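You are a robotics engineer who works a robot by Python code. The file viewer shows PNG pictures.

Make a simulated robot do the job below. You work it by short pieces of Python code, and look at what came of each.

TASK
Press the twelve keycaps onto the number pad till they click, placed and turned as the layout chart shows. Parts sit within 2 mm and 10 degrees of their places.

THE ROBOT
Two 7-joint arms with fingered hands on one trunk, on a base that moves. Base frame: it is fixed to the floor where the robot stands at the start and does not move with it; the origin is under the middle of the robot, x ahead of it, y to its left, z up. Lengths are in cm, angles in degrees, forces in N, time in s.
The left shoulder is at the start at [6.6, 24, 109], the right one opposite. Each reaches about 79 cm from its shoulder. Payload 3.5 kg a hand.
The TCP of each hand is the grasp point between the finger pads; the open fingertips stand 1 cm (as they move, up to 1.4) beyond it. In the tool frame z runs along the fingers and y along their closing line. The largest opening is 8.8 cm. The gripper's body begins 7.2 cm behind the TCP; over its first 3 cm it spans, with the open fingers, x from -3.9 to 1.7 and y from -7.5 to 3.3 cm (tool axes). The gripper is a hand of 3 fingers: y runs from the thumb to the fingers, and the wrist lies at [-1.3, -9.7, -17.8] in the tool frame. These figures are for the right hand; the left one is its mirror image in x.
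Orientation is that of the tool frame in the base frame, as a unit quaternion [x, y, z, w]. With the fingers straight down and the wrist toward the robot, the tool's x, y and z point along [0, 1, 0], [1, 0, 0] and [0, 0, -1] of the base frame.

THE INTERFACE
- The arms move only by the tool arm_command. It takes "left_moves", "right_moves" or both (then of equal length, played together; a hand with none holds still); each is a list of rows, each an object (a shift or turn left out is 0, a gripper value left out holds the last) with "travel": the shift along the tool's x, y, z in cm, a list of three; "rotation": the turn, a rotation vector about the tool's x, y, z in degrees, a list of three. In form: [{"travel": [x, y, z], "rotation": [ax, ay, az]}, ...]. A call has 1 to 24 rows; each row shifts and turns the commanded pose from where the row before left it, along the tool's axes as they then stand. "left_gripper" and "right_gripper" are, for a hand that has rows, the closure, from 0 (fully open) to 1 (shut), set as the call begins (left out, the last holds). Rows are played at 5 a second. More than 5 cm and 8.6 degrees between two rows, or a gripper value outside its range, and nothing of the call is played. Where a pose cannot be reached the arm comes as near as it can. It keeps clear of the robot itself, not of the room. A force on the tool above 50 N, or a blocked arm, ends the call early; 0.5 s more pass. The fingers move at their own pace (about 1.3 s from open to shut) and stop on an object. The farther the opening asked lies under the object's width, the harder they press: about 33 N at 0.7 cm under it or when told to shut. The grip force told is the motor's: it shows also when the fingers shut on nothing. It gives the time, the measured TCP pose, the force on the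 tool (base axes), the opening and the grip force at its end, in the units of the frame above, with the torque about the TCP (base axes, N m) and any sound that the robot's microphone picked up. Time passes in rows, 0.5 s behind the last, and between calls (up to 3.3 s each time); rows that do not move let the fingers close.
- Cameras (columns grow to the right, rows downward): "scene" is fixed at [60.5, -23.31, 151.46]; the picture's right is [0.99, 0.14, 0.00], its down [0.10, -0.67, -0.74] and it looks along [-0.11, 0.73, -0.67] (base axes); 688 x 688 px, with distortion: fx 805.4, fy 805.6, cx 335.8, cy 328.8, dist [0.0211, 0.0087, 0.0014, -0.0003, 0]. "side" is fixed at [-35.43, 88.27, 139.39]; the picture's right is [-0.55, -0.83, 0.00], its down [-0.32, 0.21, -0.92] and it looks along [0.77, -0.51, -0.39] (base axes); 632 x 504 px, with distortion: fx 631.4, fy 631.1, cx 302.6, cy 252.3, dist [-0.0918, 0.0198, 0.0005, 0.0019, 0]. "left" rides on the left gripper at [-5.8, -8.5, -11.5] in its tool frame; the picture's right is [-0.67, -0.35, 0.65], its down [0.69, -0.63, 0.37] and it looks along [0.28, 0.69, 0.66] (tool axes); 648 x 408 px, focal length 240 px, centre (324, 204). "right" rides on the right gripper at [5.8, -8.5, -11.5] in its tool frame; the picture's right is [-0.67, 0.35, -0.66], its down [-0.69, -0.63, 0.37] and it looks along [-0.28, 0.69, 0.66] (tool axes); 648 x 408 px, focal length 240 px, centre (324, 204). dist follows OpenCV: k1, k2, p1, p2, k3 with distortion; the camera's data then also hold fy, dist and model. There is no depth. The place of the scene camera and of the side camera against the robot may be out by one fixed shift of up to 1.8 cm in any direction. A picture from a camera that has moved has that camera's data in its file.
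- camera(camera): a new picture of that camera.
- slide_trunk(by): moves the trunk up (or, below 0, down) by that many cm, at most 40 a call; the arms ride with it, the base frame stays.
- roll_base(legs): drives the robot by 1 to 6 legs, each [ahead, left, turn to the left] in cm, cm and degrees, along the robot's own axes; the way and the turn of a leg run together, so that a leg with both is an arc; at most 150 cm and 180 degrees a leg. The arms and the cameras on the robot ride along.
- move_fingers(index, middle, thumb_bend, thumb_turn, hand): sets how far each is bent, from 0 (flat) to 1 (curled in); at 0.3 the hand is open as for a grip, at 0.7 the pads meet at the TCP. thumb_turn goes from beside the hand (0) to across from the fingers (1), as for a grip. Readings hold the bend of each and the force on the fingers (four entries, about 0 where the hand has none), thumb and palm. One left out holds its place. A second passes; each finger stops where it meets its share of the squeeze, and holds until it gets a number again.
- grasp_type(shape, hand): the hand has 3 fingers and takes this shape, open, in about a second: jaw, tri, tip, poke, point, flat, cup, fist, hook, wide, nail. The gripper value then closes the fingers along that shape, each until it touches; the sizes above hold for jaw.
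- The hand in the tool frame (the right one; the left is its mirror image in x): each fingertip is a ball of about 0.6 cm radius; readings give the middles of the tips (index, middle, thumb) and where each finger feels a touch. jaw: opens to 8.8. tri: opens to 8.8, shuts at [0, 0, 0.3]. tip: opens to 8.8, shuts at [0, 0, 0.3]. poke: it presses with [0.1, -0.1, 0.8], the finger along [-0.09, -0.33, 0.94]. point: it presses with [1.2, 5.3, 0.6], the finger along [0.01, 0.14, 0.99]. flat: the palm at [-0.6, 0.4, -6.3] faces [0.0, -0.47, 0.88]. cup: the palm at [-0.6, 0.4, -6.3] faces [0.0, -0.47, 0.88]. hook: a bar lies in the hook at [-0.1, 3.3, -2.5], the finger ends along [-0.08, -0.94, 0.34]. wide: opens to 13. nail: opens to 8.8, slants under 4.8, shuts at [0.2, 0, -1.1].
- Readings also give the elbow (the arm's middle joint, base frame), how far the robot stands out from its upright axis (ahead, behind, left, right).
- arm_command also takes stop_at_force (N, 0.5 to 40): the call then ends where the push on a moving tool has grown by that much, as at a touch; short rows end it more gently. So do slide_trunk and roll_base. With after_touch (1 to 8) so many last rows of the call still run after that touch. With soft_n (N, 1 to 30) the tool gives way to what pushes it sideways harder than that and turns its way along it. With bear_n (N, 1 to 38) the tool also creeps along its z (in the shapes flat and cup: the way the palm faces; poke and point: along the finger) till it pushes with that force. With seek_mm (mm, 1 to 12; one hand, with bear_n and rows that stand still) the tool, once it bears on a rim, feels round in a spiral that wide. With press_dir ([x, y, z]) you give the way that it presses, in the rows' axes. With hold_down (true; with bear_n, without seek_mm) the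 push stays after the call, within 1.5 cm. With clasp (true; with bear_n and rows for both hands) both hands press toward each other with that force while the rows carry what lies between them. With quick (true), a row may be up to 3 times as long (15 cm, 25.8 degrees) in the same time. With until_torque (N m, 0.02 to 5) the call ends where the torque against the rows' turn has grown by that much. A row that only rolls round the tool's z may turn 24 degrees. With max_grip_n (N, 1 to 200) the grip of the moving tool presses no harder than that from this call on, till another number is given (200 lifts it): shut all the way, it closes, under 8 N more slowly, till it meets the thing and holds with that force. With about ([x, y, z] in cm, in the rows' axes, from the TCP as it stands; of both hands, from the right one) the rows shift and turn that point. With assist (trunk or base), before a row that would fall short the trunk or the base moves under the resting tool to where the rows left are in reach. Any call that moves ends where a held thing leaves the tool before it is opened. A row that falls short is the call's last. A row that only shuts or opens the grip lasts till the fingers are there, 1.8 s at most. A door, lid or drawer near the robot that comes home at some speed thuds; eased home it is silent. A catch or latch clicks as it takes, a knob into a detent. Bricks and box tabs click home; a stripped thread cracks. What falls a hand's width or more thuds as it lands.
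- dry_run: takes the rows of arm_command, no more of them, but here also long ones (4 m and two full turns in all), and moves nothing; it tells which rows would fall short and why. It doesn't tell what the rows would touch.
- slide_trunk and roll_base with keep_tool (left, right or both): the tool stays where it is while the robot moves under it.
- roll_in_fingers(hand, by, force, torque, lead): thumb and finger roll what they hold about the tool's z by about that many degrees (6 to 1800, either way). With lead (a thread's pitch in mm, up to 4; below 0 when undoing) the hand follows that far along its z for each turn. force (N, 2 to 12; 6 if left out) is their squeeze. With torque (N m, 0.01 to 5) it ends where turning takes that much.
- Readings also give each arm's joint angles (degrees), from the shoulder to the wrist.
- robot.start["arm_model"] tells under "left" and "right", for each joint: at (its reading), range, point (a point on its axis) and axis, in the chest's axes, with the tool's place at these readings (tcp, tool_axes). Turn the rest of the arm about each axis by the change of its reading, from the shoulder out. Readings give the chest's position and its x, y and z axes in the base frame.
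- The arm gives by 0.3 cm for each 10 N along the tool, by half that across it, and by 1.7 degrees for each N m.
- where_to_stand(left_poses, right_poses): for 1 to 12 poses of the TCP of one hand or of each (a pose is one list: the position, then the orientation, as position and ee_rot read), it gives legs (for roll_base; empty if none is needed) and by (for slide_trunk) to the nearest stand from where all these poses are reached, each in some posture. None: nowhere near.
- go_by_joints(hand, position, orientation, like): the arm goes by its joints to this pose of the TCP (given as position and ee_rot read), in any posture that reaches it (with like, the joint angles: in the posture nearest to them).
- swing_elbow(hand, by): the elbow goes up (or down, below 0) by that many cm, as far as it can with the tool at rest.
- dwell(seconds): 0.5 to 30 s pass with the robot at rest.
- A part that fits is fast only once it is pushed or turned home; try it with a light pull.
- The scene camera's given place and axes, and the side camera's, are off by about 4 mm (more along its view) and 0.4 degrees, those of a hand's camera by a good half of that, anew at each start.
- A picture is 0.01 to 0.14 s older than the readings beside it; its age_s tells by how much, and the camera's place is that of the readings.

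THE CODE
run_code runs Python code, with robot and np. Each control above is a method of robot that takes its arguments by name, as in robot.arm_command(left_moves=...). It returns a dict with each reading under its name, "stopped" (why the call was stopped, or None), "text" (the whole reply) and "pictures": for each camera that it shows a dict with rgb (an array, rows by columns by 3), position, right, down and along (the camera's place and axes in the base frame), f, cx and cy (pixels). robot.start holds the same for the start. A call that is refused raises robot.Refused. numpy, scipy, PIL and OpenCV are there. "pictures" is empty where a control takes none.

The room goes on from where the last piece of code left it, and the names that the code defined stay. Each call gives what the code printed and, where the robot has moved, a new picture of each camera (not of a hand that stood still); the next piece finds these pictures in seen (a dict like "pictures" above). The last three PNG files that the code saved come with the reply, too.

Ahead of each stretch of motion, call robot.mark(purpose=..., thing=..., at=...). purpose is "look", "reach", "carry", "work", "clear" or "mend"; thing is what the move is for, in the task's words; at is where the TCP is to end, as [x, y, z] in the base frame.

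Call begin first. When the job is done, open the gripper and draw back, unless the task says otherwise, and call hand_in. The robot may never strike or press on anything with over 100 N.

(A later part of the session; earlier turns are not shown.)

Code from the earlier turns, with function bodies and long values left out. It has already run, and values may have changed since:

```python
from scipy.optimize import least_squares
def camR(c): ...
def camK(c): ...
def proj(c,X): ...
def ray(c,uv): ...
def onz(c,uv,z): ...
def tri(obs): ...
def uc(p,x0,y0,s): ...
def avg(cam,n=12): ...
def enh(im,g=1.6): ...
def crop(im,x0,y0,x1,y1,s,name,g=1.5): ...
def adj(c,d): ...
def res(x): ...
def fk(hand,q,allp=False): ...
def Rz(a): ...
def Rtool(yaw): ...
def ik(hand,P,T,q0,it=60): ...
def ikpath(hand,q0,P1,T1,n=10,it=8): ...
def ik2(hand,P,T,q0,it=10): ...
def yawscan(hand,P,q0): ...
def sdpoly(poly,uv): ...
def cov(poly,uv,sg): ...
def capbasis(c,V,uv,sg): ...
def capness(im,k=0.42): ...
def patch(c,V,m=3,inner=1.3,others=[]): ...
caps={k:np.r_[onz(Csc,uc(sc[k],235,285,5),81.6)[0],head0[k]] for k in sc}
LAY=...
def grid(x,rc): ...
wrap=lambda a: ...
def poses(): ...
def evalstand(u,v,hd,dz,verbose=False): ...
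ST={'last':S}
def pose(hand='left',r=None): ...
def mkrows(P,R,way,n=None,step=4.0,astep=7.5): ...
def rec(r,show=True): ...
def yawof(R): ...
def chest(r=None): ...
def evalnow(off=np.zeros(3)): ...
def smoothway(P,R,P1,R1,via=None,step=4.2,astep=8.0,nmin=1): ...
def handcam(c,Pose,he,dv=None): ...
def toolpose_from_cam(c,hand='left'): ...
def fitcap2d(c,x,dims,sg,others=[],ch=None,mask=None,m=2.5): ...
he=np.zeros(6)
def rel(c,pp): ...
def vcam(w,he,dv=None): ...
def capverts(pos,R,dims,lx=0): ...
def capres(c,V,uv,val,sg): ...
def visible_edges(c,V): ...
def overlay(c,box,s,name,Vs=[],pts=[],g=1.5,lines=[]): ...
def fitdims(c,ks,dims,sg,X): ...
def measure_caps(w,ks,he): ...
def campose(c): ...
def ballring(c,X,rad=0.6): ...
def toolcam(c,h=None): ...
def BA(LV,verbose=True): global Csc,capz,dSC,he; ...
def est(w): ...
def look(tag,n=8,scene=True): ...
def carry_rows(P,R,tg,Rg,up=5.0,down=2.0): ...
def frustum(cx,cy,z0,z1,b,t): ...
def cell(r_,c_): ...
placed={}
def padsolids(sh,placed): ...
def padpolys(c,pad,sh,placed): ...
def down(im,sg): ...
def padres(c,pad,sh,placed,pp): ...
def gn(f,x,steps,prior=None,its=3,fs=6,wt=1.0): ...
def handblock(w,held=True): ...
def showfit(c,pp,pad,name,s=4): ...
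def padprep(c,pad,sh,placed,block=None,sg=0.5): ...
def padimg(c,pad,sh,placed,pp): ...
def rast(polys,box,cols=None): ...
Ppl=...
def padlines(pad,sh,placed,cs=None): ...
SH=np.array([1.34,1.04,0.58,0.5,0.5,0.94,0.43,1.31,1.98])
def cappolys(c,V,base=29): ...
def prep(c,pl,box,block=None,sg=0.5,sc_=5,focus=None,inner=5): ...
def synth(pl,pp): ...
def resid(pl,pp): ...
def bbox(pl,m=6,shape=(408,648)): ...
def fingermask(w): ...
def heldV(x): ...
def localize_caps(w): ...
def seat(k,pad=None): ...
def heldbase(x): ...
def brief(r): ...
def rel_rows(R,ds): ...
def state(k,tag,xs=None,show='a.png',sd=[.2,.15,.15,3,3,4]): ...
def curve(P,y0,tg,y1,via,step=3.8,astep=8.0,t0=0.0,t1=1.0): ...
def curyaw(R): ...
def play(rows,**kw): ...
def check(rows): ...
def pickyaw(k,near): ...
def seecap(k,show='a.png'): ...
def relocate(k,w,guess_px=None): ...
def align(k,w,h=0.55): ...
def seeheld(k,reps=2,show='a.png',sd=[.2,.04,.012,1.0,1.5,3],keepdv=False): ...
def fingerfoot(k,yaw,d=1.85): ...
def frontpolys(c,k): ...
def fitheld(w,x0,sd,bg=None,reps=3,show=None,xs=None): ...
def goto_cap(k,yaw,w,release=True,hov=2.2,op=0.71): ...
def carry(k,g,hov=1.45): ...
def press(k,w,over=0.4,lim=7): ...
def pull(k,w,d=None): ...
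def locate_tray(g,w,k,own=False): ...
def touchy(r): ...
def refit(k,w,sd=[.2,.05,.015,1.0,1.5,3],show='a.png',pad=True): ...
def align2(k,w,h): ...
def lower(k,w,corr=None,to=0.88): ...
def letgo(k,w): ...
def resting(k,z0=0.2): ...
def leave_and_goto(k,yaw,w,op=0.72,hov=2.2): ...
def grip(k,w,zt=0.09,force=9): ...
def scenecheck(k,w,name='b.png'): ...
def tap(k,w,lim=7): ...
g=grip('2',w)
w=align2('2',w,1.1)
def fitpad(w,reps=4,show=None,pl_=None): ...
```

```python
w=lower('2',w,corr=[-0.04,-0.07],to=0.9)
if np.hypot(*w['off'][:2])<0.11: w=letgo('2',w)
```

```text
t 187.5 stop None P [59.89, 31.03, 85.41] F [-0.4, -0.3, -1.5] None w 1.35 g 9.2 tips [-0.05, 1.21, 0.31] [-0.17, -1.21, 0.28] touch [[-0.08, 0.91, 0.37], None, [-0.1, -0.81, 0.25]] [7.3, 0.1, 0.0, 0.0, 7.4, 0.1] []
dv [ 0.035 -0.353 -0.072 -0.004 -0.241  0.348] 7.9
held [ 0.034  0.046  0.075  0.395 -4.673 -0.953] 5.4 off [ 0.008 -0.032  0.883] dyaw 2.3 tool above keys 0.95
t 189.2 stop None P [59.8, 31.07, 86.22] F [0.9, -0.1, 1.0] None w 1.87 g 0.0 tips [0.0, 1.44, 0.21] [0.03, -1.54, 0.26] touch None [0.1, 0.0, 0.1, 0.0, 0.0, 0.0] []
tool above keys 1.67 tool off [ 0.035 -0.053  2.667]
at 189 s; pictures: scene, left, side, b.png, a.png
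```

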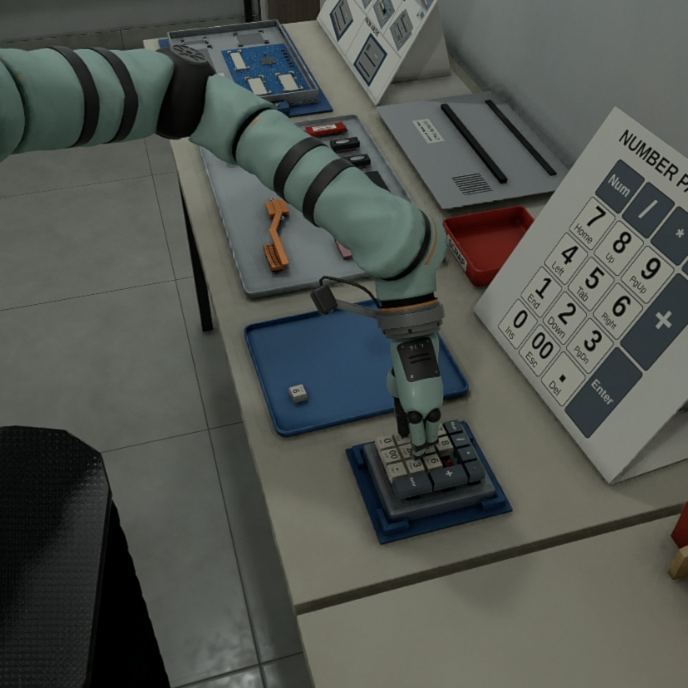

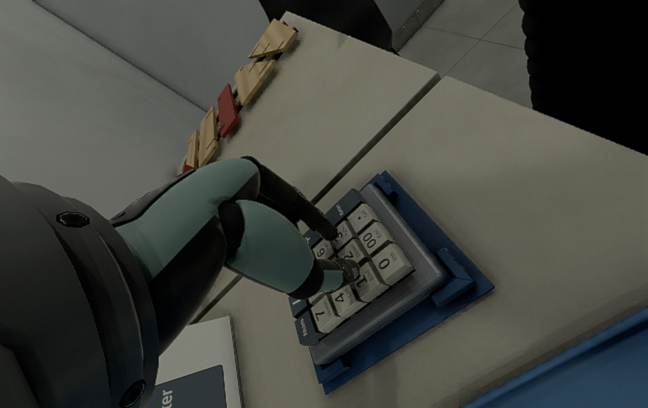

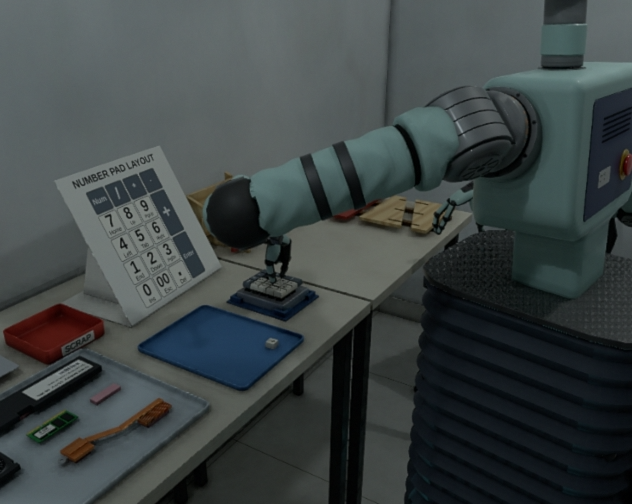

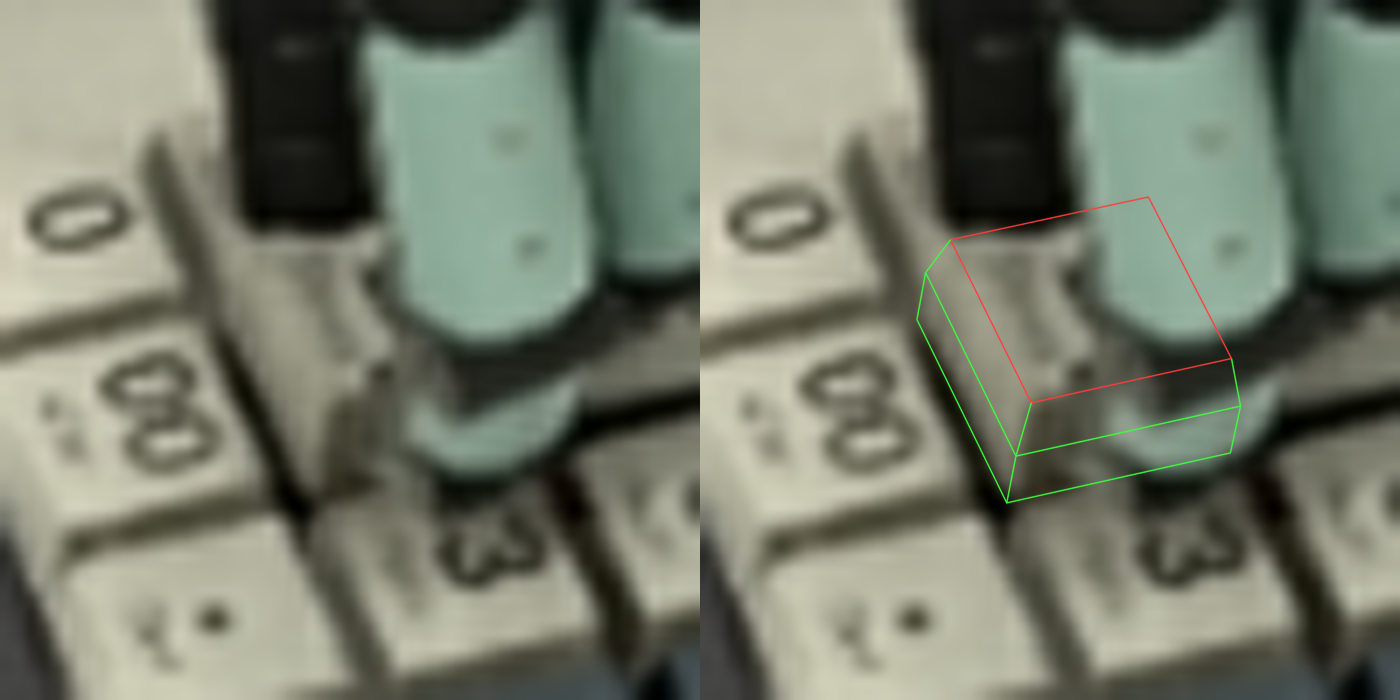

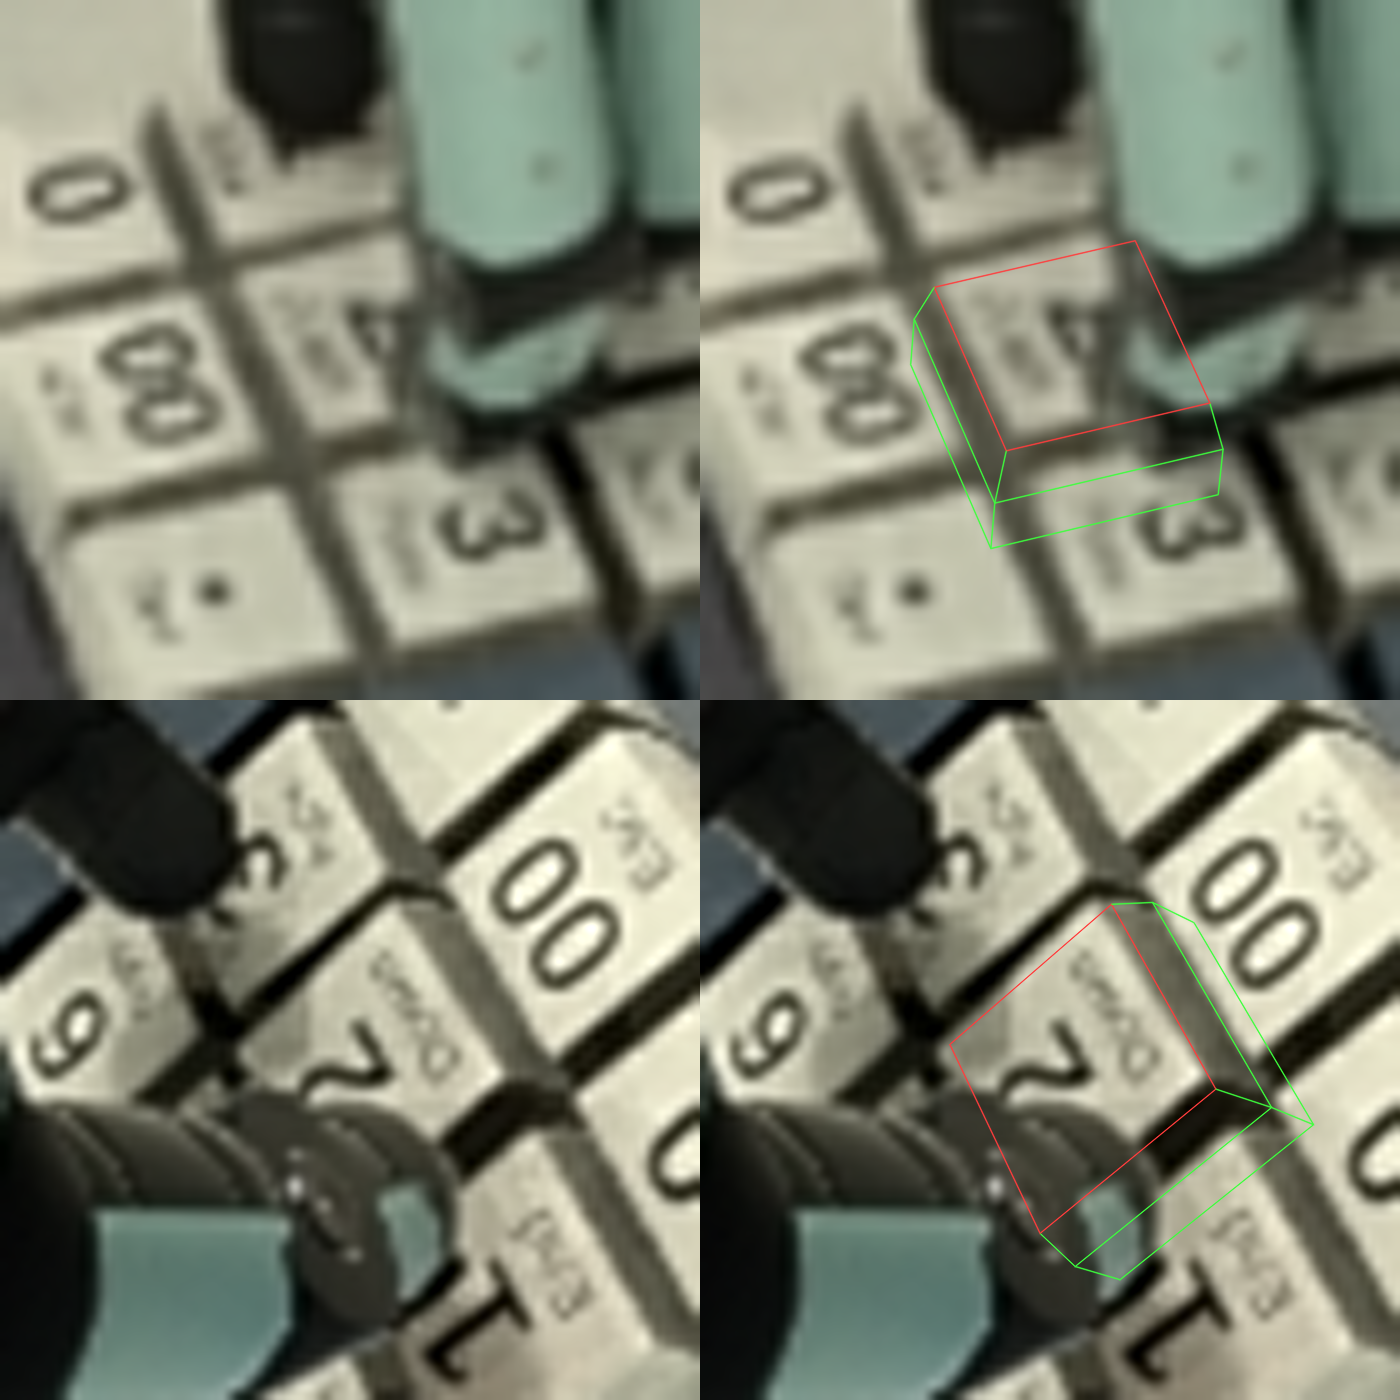

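```python
def tap(k,w,lim=7):
    P,R=est(w); keyz=Ppl[2]+SH[8]; tg=np.r_[(seat(k)-R@[0,-0.1,0])[:2],keyz+1.45]
    robot.mark(purpose='work',thing='keycap '+k,at=[float(tg[0]),float(tg[1]),float(keyz+0.9)])
    r=brief(robot.arm_command(left_moves=rel_rows(R,[(tg-P)/2]*2),left_gripper=1.0,max_grip_n=3))
    r=brief(robot.arm_command(left_moves=rel_rows(R,[[0,0,-0.17]]*6+[[0,0,0]]*2),stop_at_force=lim))
    ST['snap']='heard: snap' in r['text'] or 'click' in r['text']
    return resting(k,0.0)
w=tap('2',w)
```

```text
t 190.1 stop None P [59.79, 31.12, 85.97] F [0.7, -0.5, -0.1] None w 0.0 g 2.9 tips [-0.11, 0.62, 0.44] [-0.01, -0.54, 0.23] touch None [0.0, 0.0, 0.1, 0.0, 0.0, 0.0] []
t 191.8 stop stopped in row 6 (left hand): the force on the tool changed by as much as was asked; the commanded pose now lies on the row's line, as far along as the tool got P [59.78, 31.0, 85.38] F [-0.1, 0.6, 2.4] None w 0.0 g 3.3 tips [-0.17, 0.29, 0.27] [0.04, -0.5, 0.34] touch None [0.1, 0.1, 0.0, 0.0, 0.0, 0.1] ['heard: snap', "stopped in row 6 (left hand): the force on the tool changed by as much as was asked; the commanded pose now lies on the row's line, as far along as the tool got"]
tool above keys 0.85 tool off [-0.01  -0.012  1.849]
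at 192 s; pictures: scene, left, side, a.png
```

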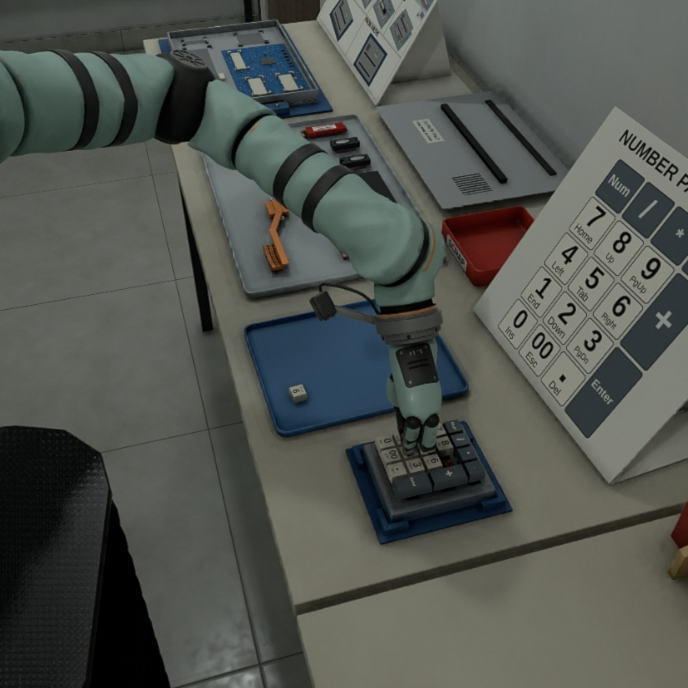

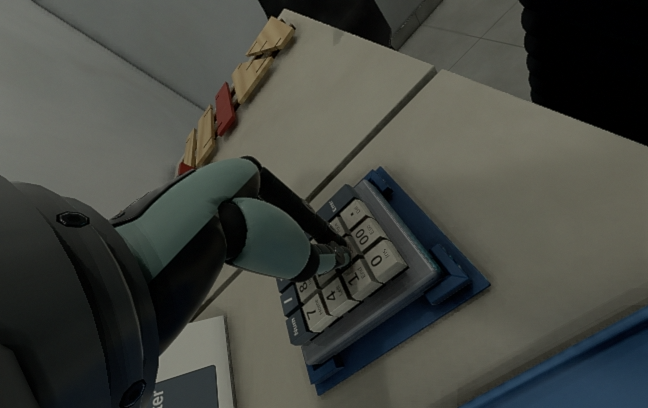

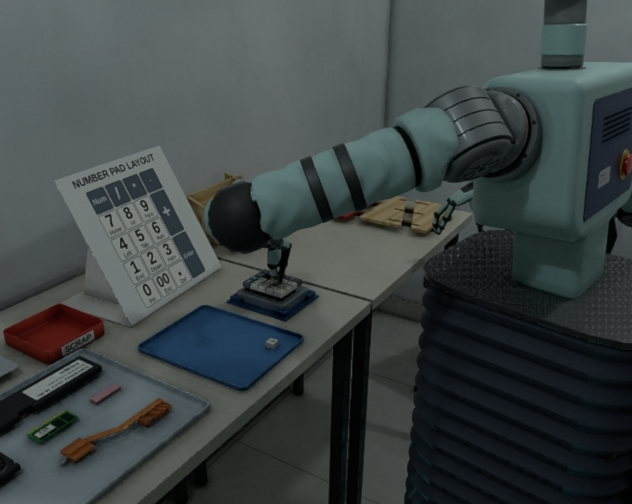

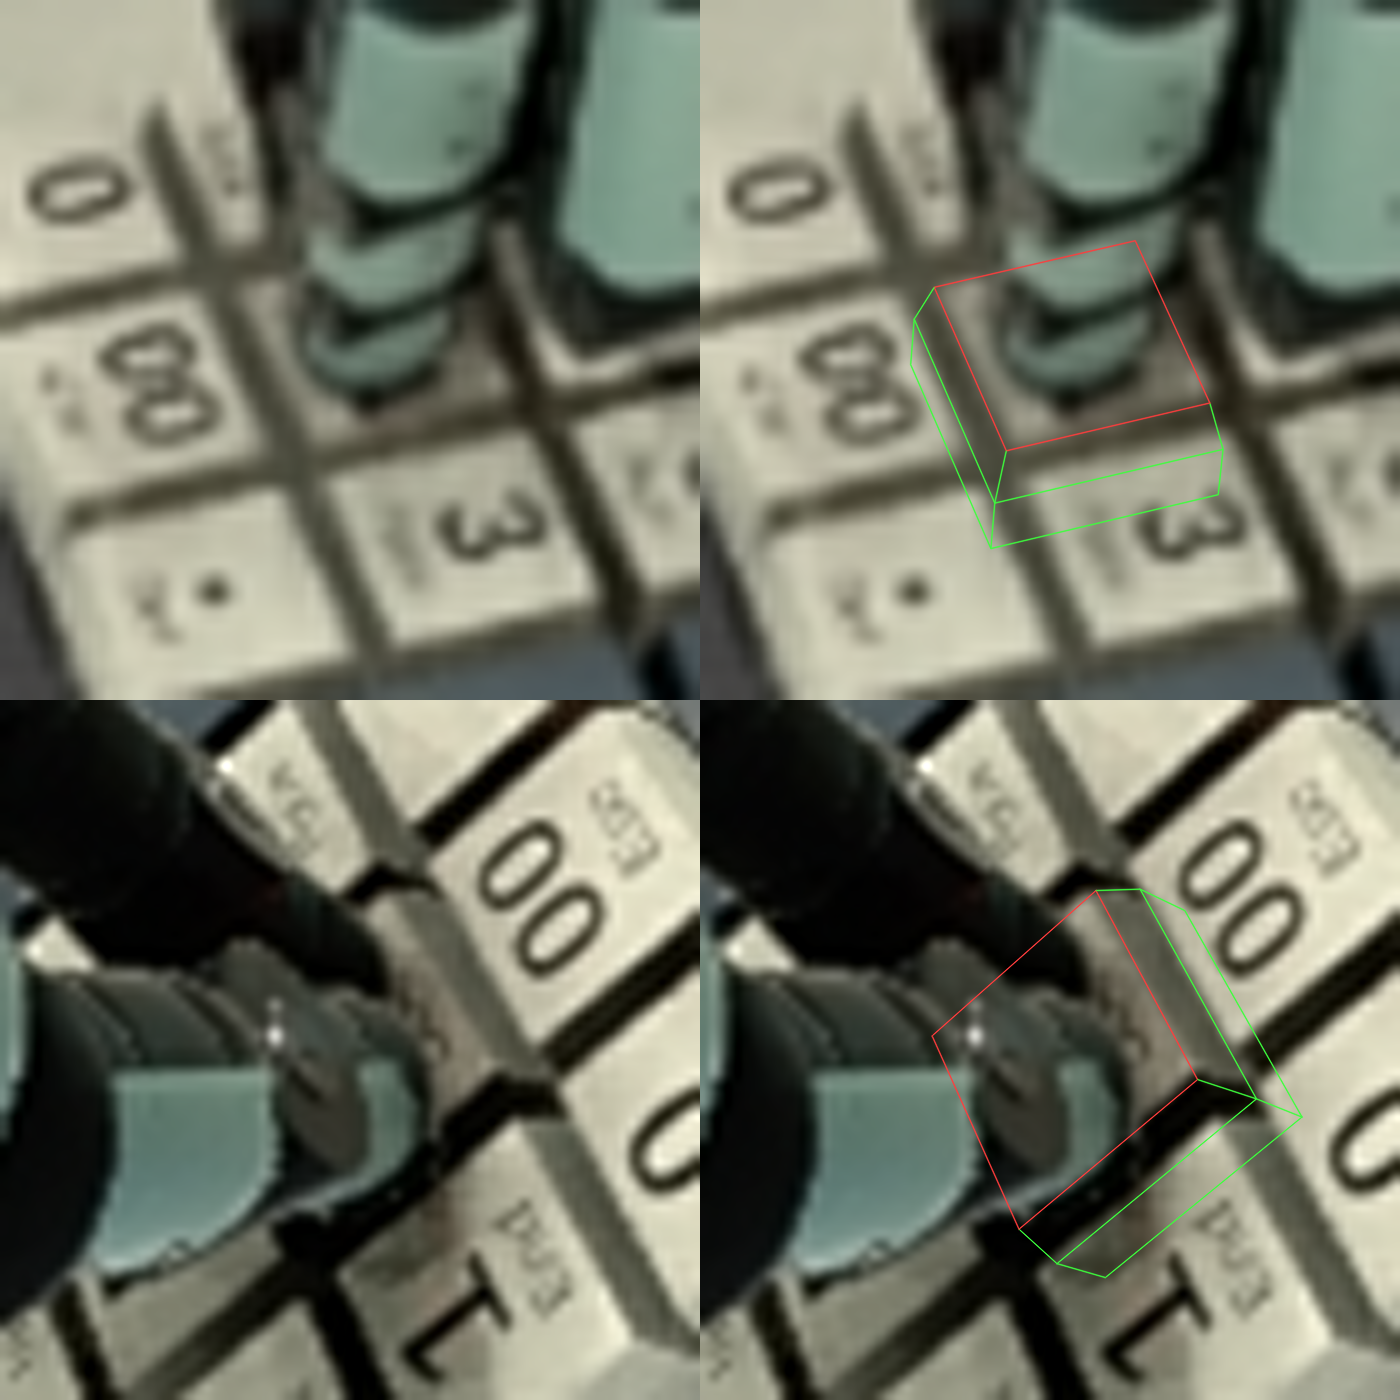

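```python
placed['2']=0.0; ST['done']='2'
def localize_caps(w):
    kk=list(w['obs']); mu=np.array([.02,-.02,-.07,0,0,0])
    f=lambda dv:np.r_[((proj(vcam(w,he,dv),[caps[k][:3] for k in kk])-[w['obs'][k][0] for k in kk])/0.2).ravel(),(dv-mu)/[.08,.08,.04,.1,.1,.1]]
    s=least_squares(f,mu,loss='soft_l1',f_scale=2); w['dv']=s.x; return np.sqrt(np.mean(s.fun**2))
w=leave_and_goto('9',-150,w); g=grip('9',w,zt=0.06); w=carry('9',g,hov=1.6); scenecheck('9',w)
```

```text
t 192.4 stop None P [59.67, 31.09, 86.53] F [-0.2, 0.6, 0.2] None w 0.0 g 3.0 tips [-0.17, 0.29, 0.27] [0.04, -0.5, 0.34] touch None [0.1, 0.0, 0.0, 0.0, 0.0, 0.0] []
12 rows -64 -> -151
t 195.2 stop None P [46.16, 40.64, 83.63] F [-0.2, 0.1, 0.0] None w 2.24 g 0.0 tips [0.0, 1.78, 0.38] [0.04, -1.88, 0.27] touch None [0.1, 0.0, 0.0, 0.0, 0.1, 0.0] []
[47.9, 62.6, -64.2, 93.5, 139.8, -115.2, -91.1]
seen ['9'] rms 0.73 dv [-0.142  0.011 -0.065  0.002  0.007 -0.001] own [ 0.004 -0.001  0.   ] -0.0
t 196.5 stop None P [46.31, 40.53, 81.64] F [0.2, -0.3, 0.6] None w 2.24 g 0.1 tips [0.0, 1.78, 0.38] [0.04, -1.88, 0.27] touch None [0.0, 0.1, 0.0, 0.1, 0.0, 0.0] []
before closing [0.035 0.097 0.094] ['9']
t 197.8 stop None P [46.31, 40.54, 81.67] F [-0.9, 0.0, 0.7] [0.15, 0.17, 0.08] w 1.25 g 9.0 tips [-0.06, 1.33, 0.24] [0.0, -1.15, 0.22] touch [[0.0, 0.94, 0.36], None, [0.06, -0.68, 0.33]] [7.8, 0.1, 0.0, 0.0, 7.7, 0.0] []
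cap in tool [0.035 0.13  0.094] seen [ 0.019  0.123  0.099  0.902 -0.7    1.298] 5.2 [0.63, 0.97, 0.65, 1.0]
24 rows -151 -> 24
t 203.1 stop None P [64.17, 30.62, 86.22] F [-0.1, 0.8, -0.2] None w 1.16 g 9.0 tips [0.03, 1.18, 0.24] [-0.07, -1.11, 0.25] touch [[-0.01, 0.77, 0.39], None, [0.02, -0.71, 0.33]] [7.3, 0.0, 0.0, 0.1, 7.2, 0.1] []
[43.8, 42.6, -54.6, 107.6, 50.8, -99.4, 106.3]
dv [ 0.123 -0.224 -0.053 -0.027  0.055  0.343] 6.2 held [-0.078  0.035  0.104  1.098 -0.354 -0.557] 7.0 off [ 0.123 -0.399  1.751] dyaw 2.1
at 203 s; pictures: scene, left, side, c.png, a.png, b.png
```

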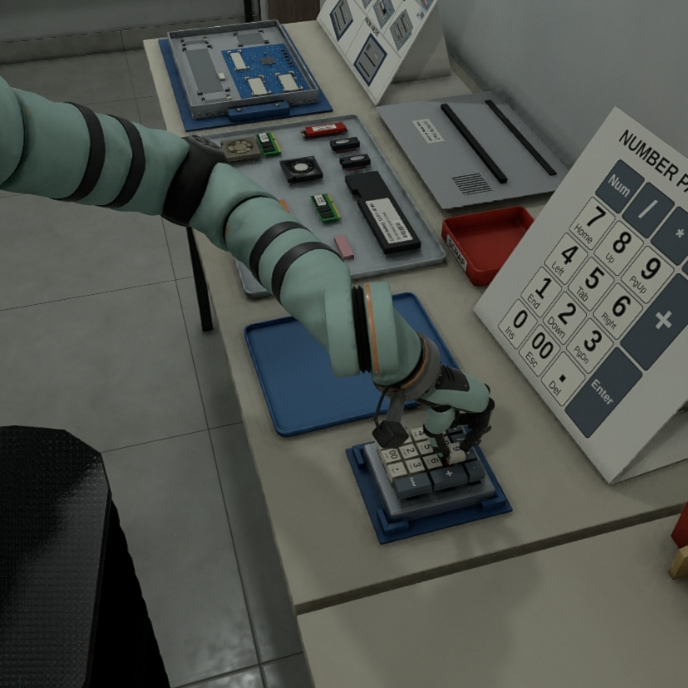

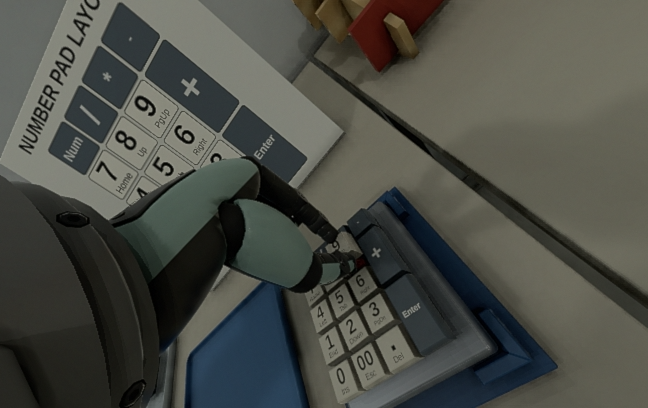

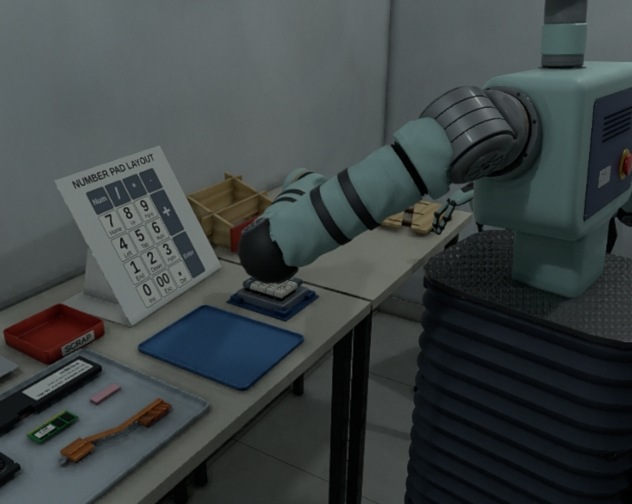

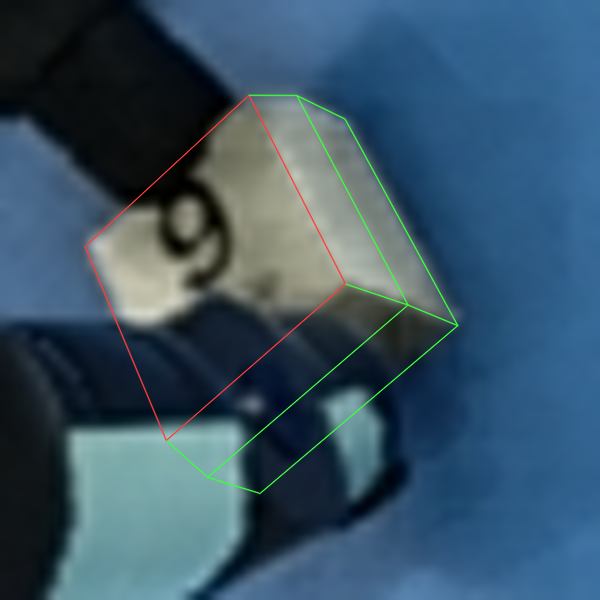

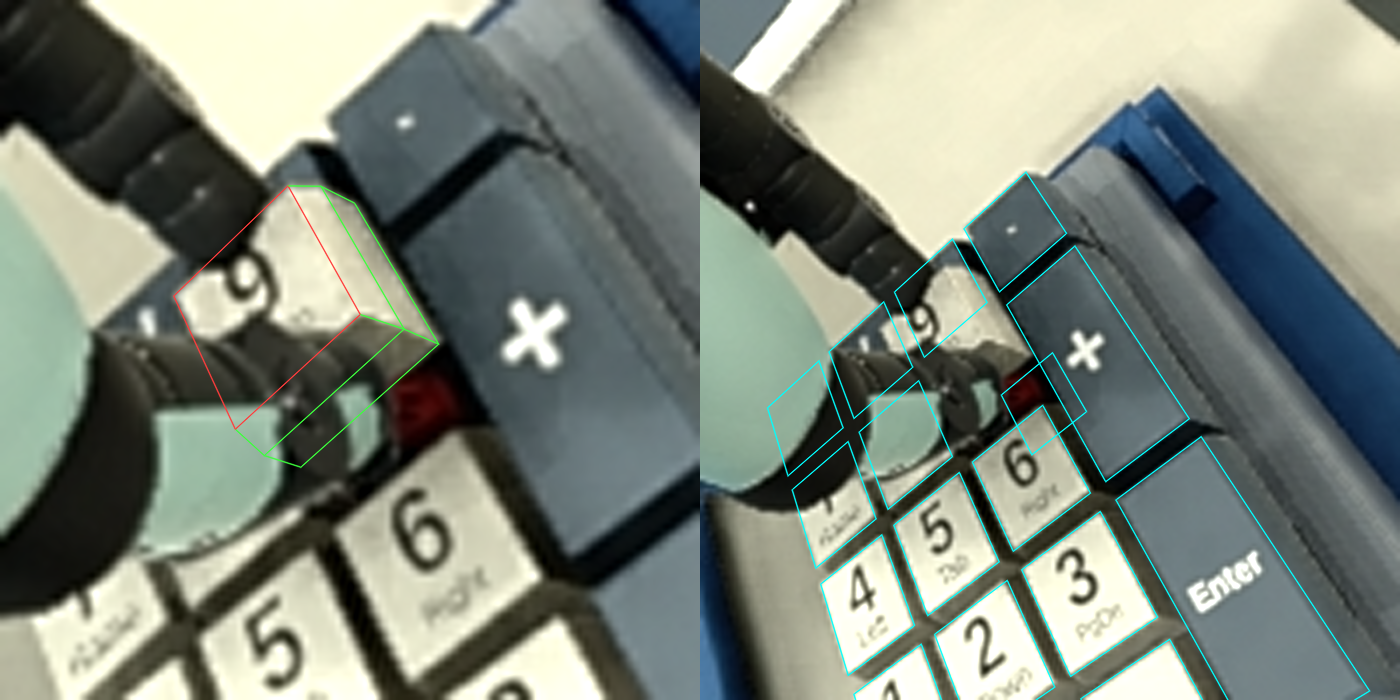

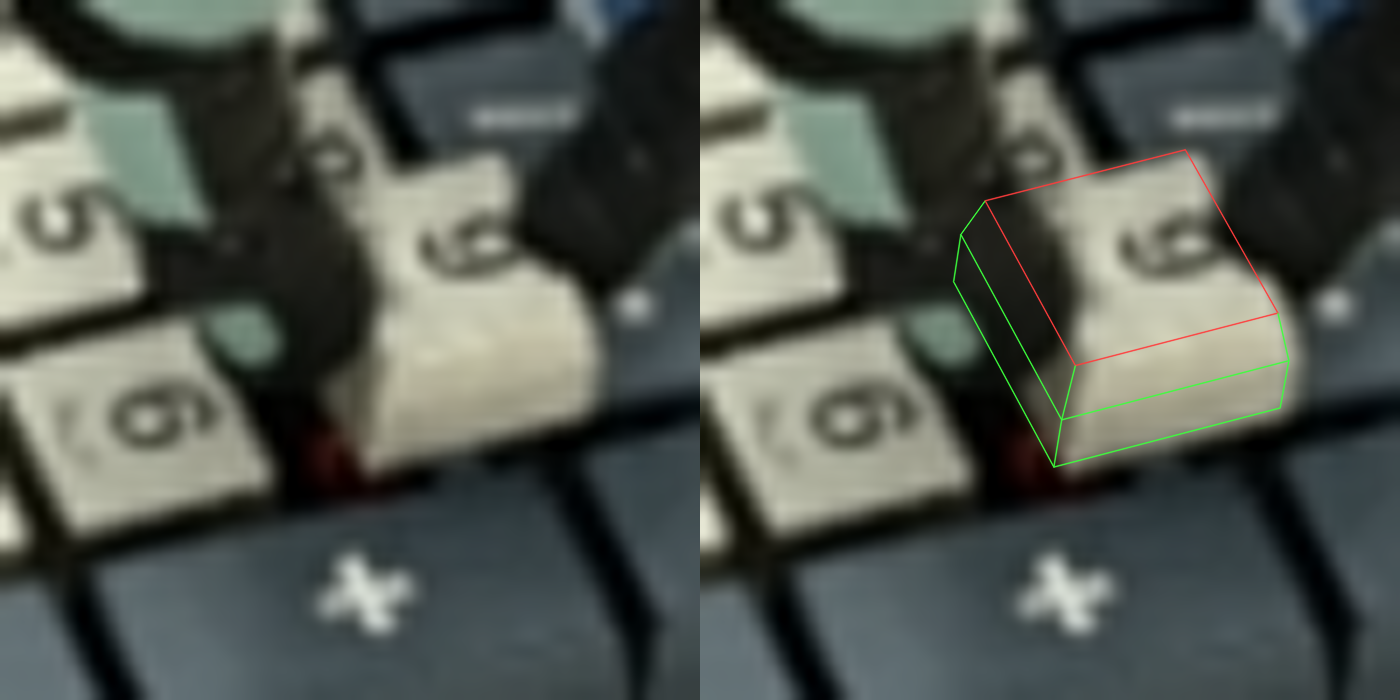

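```python
ST['x0'][:3]=w['x'][:3]+np.array([0.04,0.06,0.08]); refit('9',w,pad=False,show=None)
w=align2('9',w,1.1)
```

```text
held [-0.056  0.087  0.191  0.345  0.006 -0.388] 6.8 off [ 0.187 -0.369  1.665] dyaw 1.9 tool above keys 1.86
t 203.9 stop None P [63.89, 30.9, 85.81] F [0.3, -0.7, -0.1] None w 1.16 g 8.8 tips [0.03, 1.18, 0.24] [-0.07, -1.11, 0.25] touch [[0.01, 0.95, 0.4], None, [0.01, -0.73, 0.5]] [7.4, 0.0, 0.0, 0.0, 7.3, 0.0] []
dv [ 0.07  -0.166  0.111  0.033  0.014  0.408] 5.9
held [-0.051  0.093  0.19   0.984 -0.198 -0.433] 6.5 off [-0.009  0.068  1.065] dyaw 0.5 tool above keys 1.26
at 204 s; pictures: scene, left, side, a.png, b.png
```

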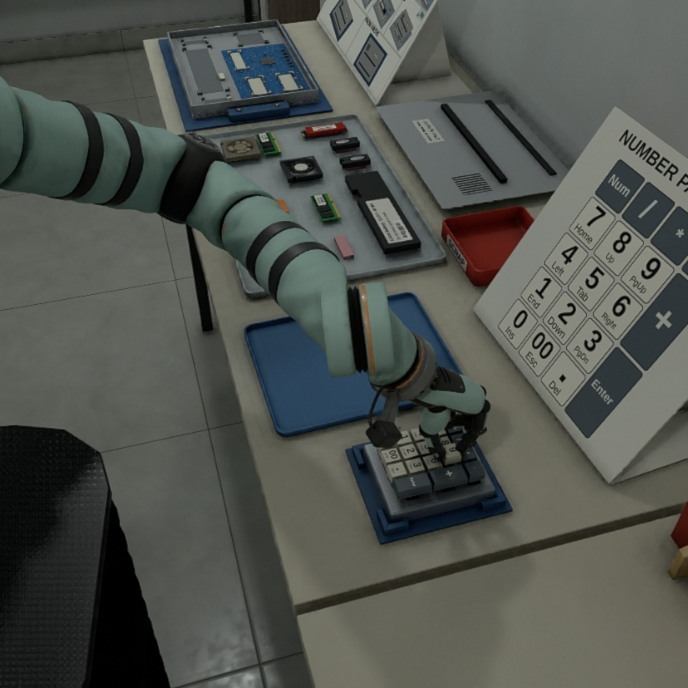

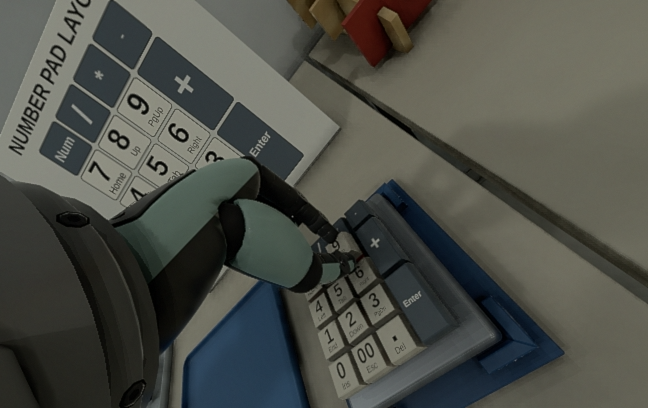

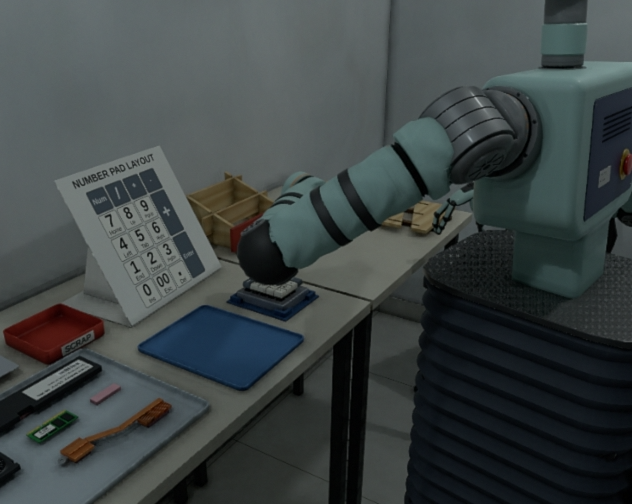

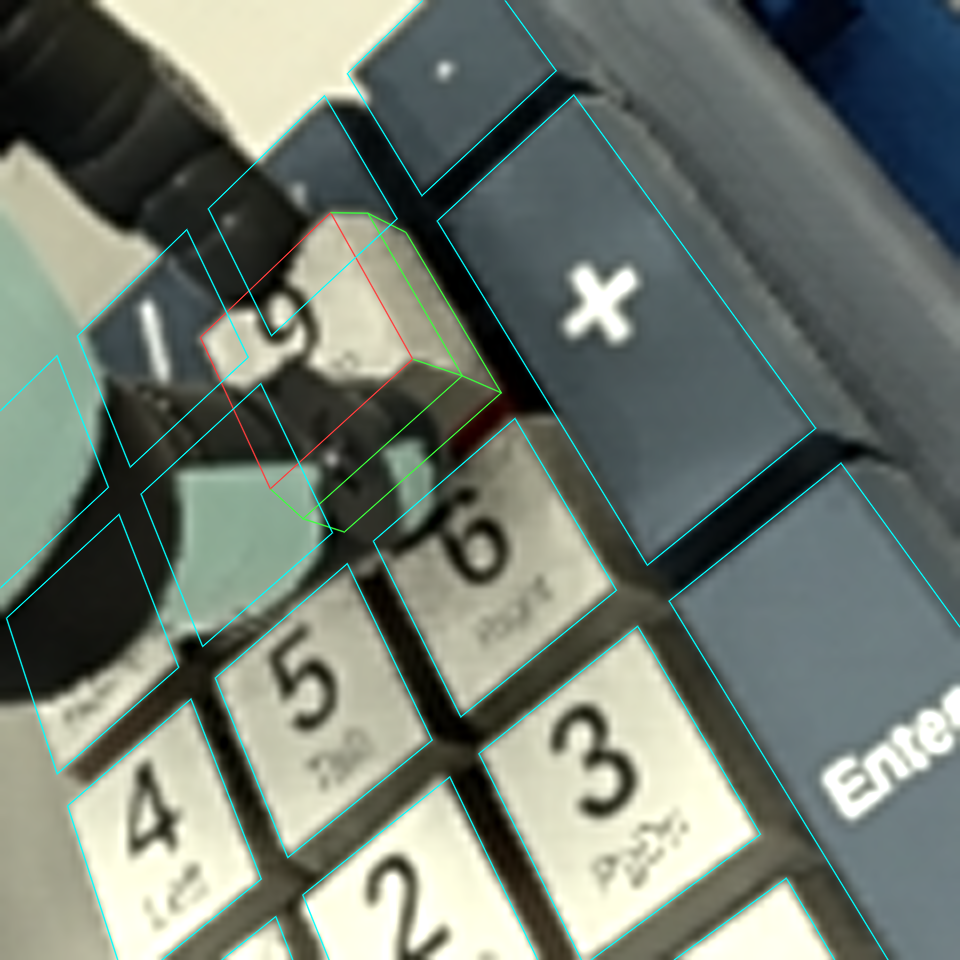

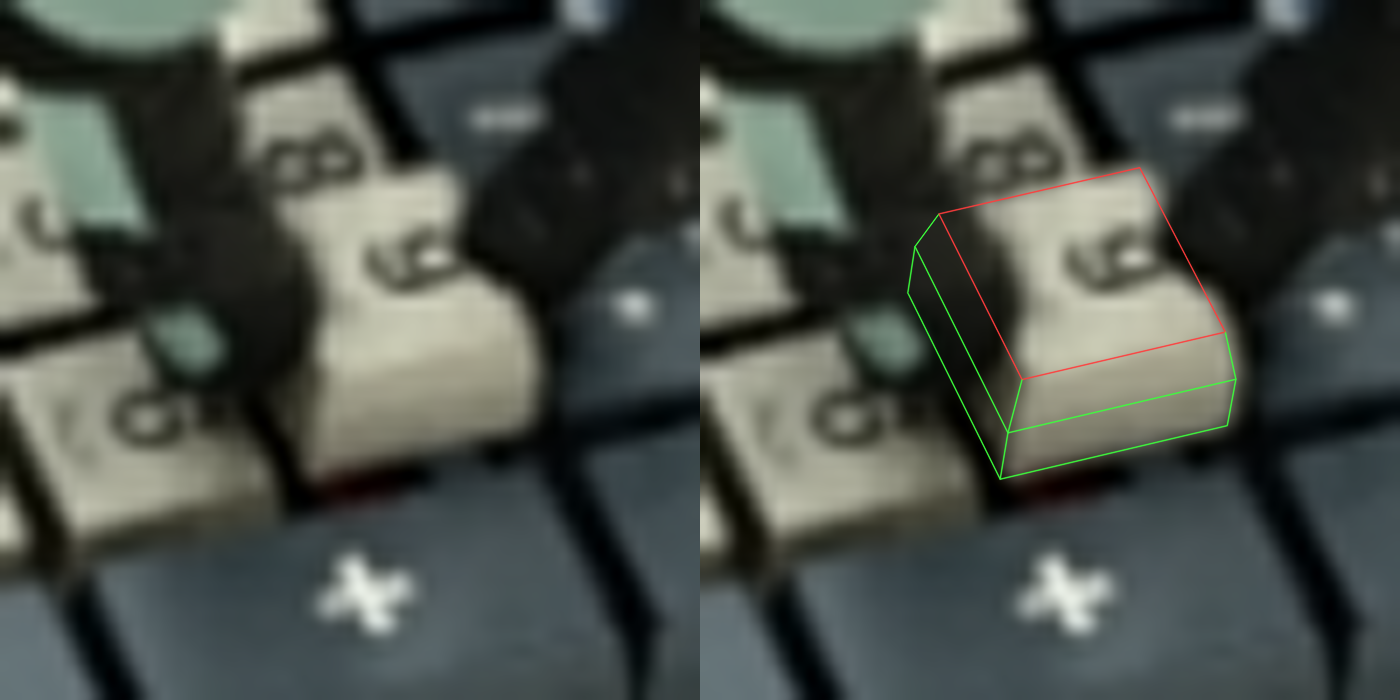

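```python
w=lower('9',w,corr=[-0.03,-0.04],to=0.94)
if np.hypot(*w['off'][:2])<0.12: w=letgo('9',w)
```

```text
t 204.8 stop None P [63.88, 30.83, 85.38] F [-0.6, 0.2, 1.2] None w 1.16 g 9.0 tips [0.03, 1.18, 0.24] [-0.01, -1.08, 0.21] touch [[0.05, 0.91, 0.41], None, [-0.11, -0.84, 0.42]] [7.6, 0.0, 0.1, 0.0, 8.6, 0.0] []
dv [ 0.047 -0.106 -0.057 -0.037  0.032  0.373] 5.7
held [-0.052  0.101  0.19   0.955  0.129 -0.145] 6.4 off [-0.125  0.022  0.777] dyaw 0.2 tool above keys 0.97
at 205 s; pictures: scene, side, a.png, b.png
```

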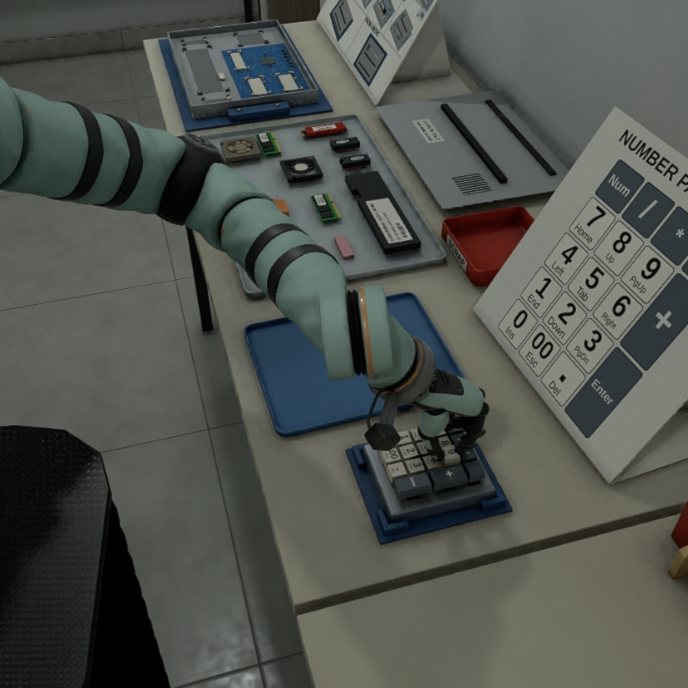

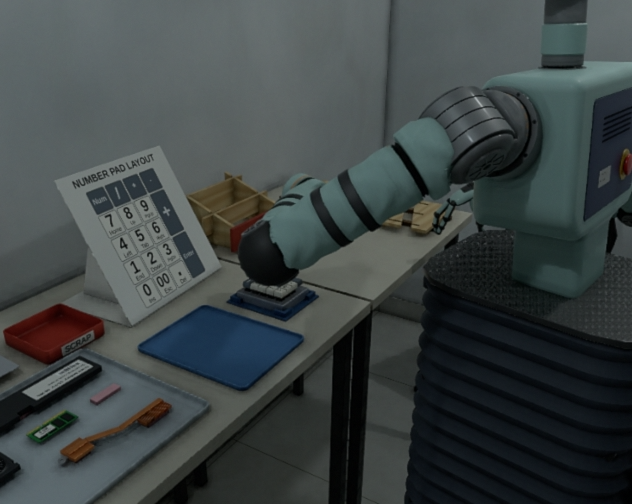

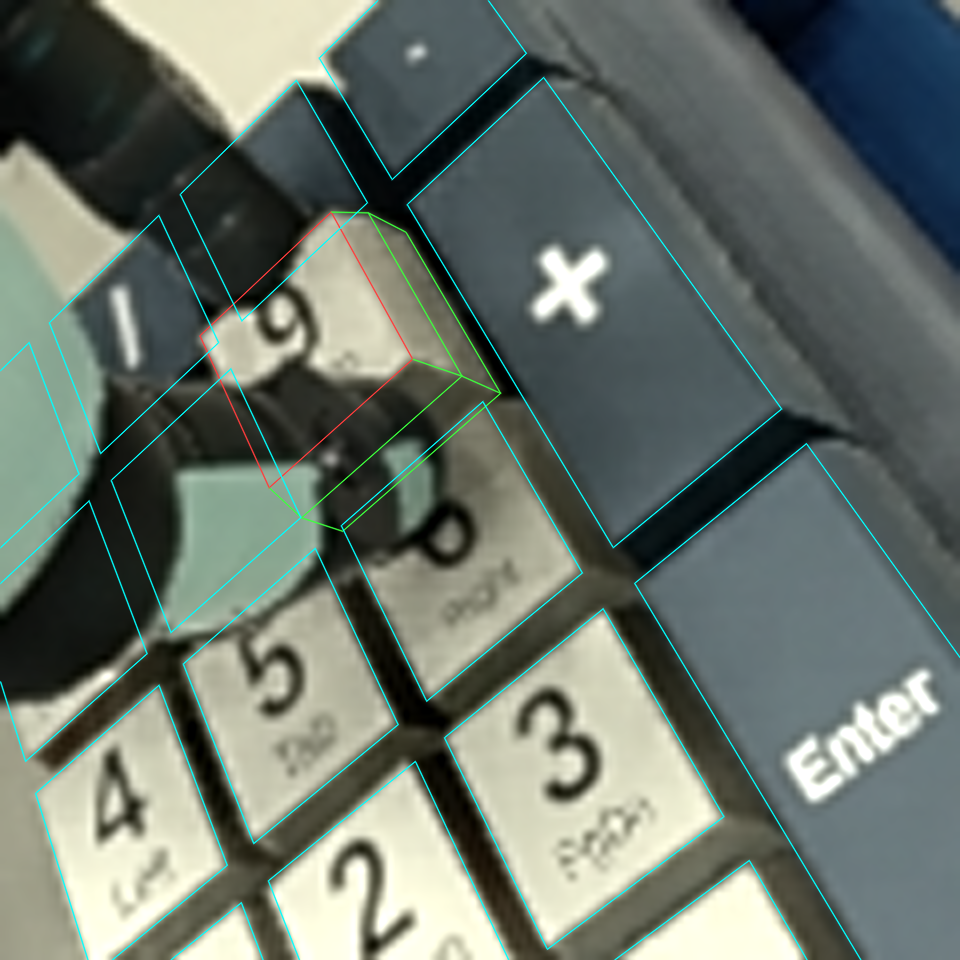

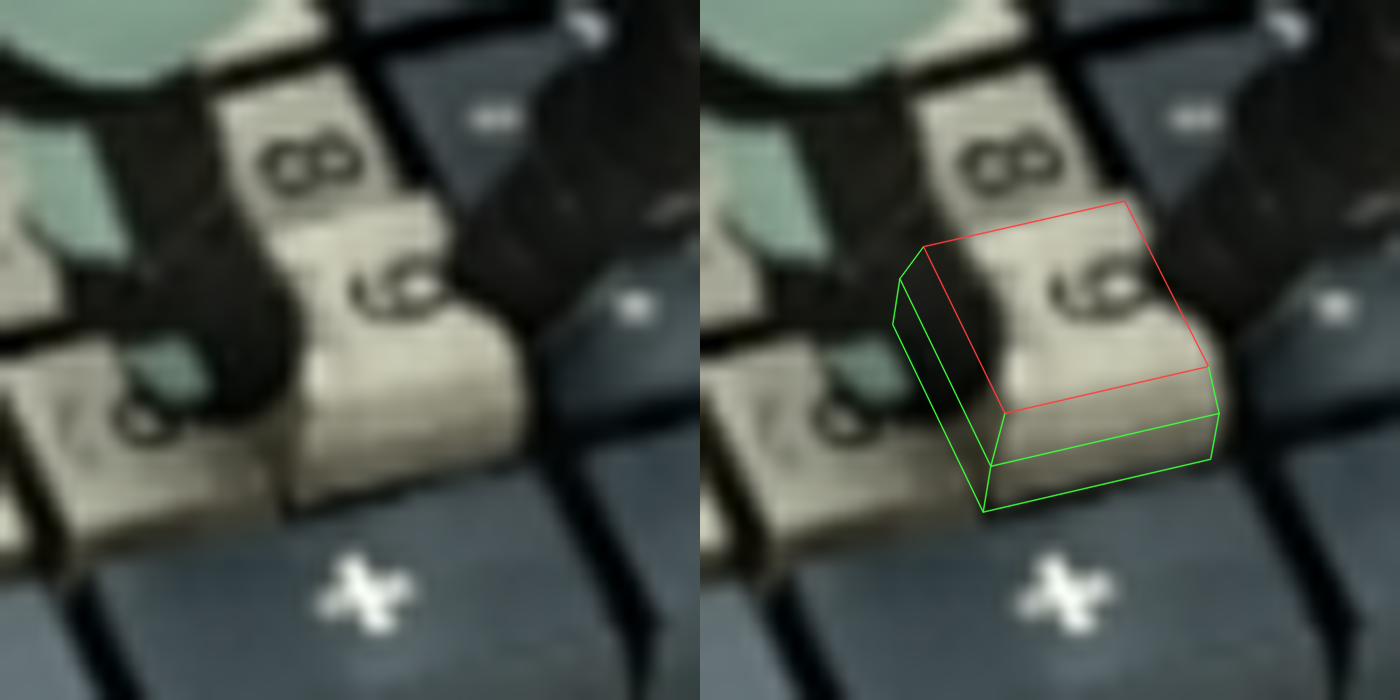

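```python
print(est(w))
print(Ppl, seat('9'))
```

```text
(array([63.756, 30.627, 85.291]), array([[-0.415,  0.91 ,  0.   ],
       [ 0.91 ,  0.415,  0.004],
       [ 0.004,  0.002, -1.   ]]))
[60.587 31.203 82.343 24.479] [63.977 30.653 83.323]
at 205 s; pictures: none, as the robot has not moved
```

```python
P,R=est(w)
d=Rz(Ppl[3])@np.array([0.06,0,0])
robot.mark(purpose='carry',thing='keycap 9',at=[float(a) for a in P+d])
r=brief(robot.arm_command(left_moves=rel_rows(R,[d]),stop_at_force=4))
```

```text
t 205.2 stop None P [63.88, 30.81, 85.38] F [0.4, 0.8, 0.7] None w 1.16 g 8.6 tips [0.03, 1.18, 0.24] [-0.01, -1.08, 0.21] touch [[0.02, 0.99, 0.41], None, [-0.02, -0.81, 0.36]] [7.6, 0.0, 0.0, 0.0, 8.7, 0.1] []
at 205 s; pictures: scene, side
```

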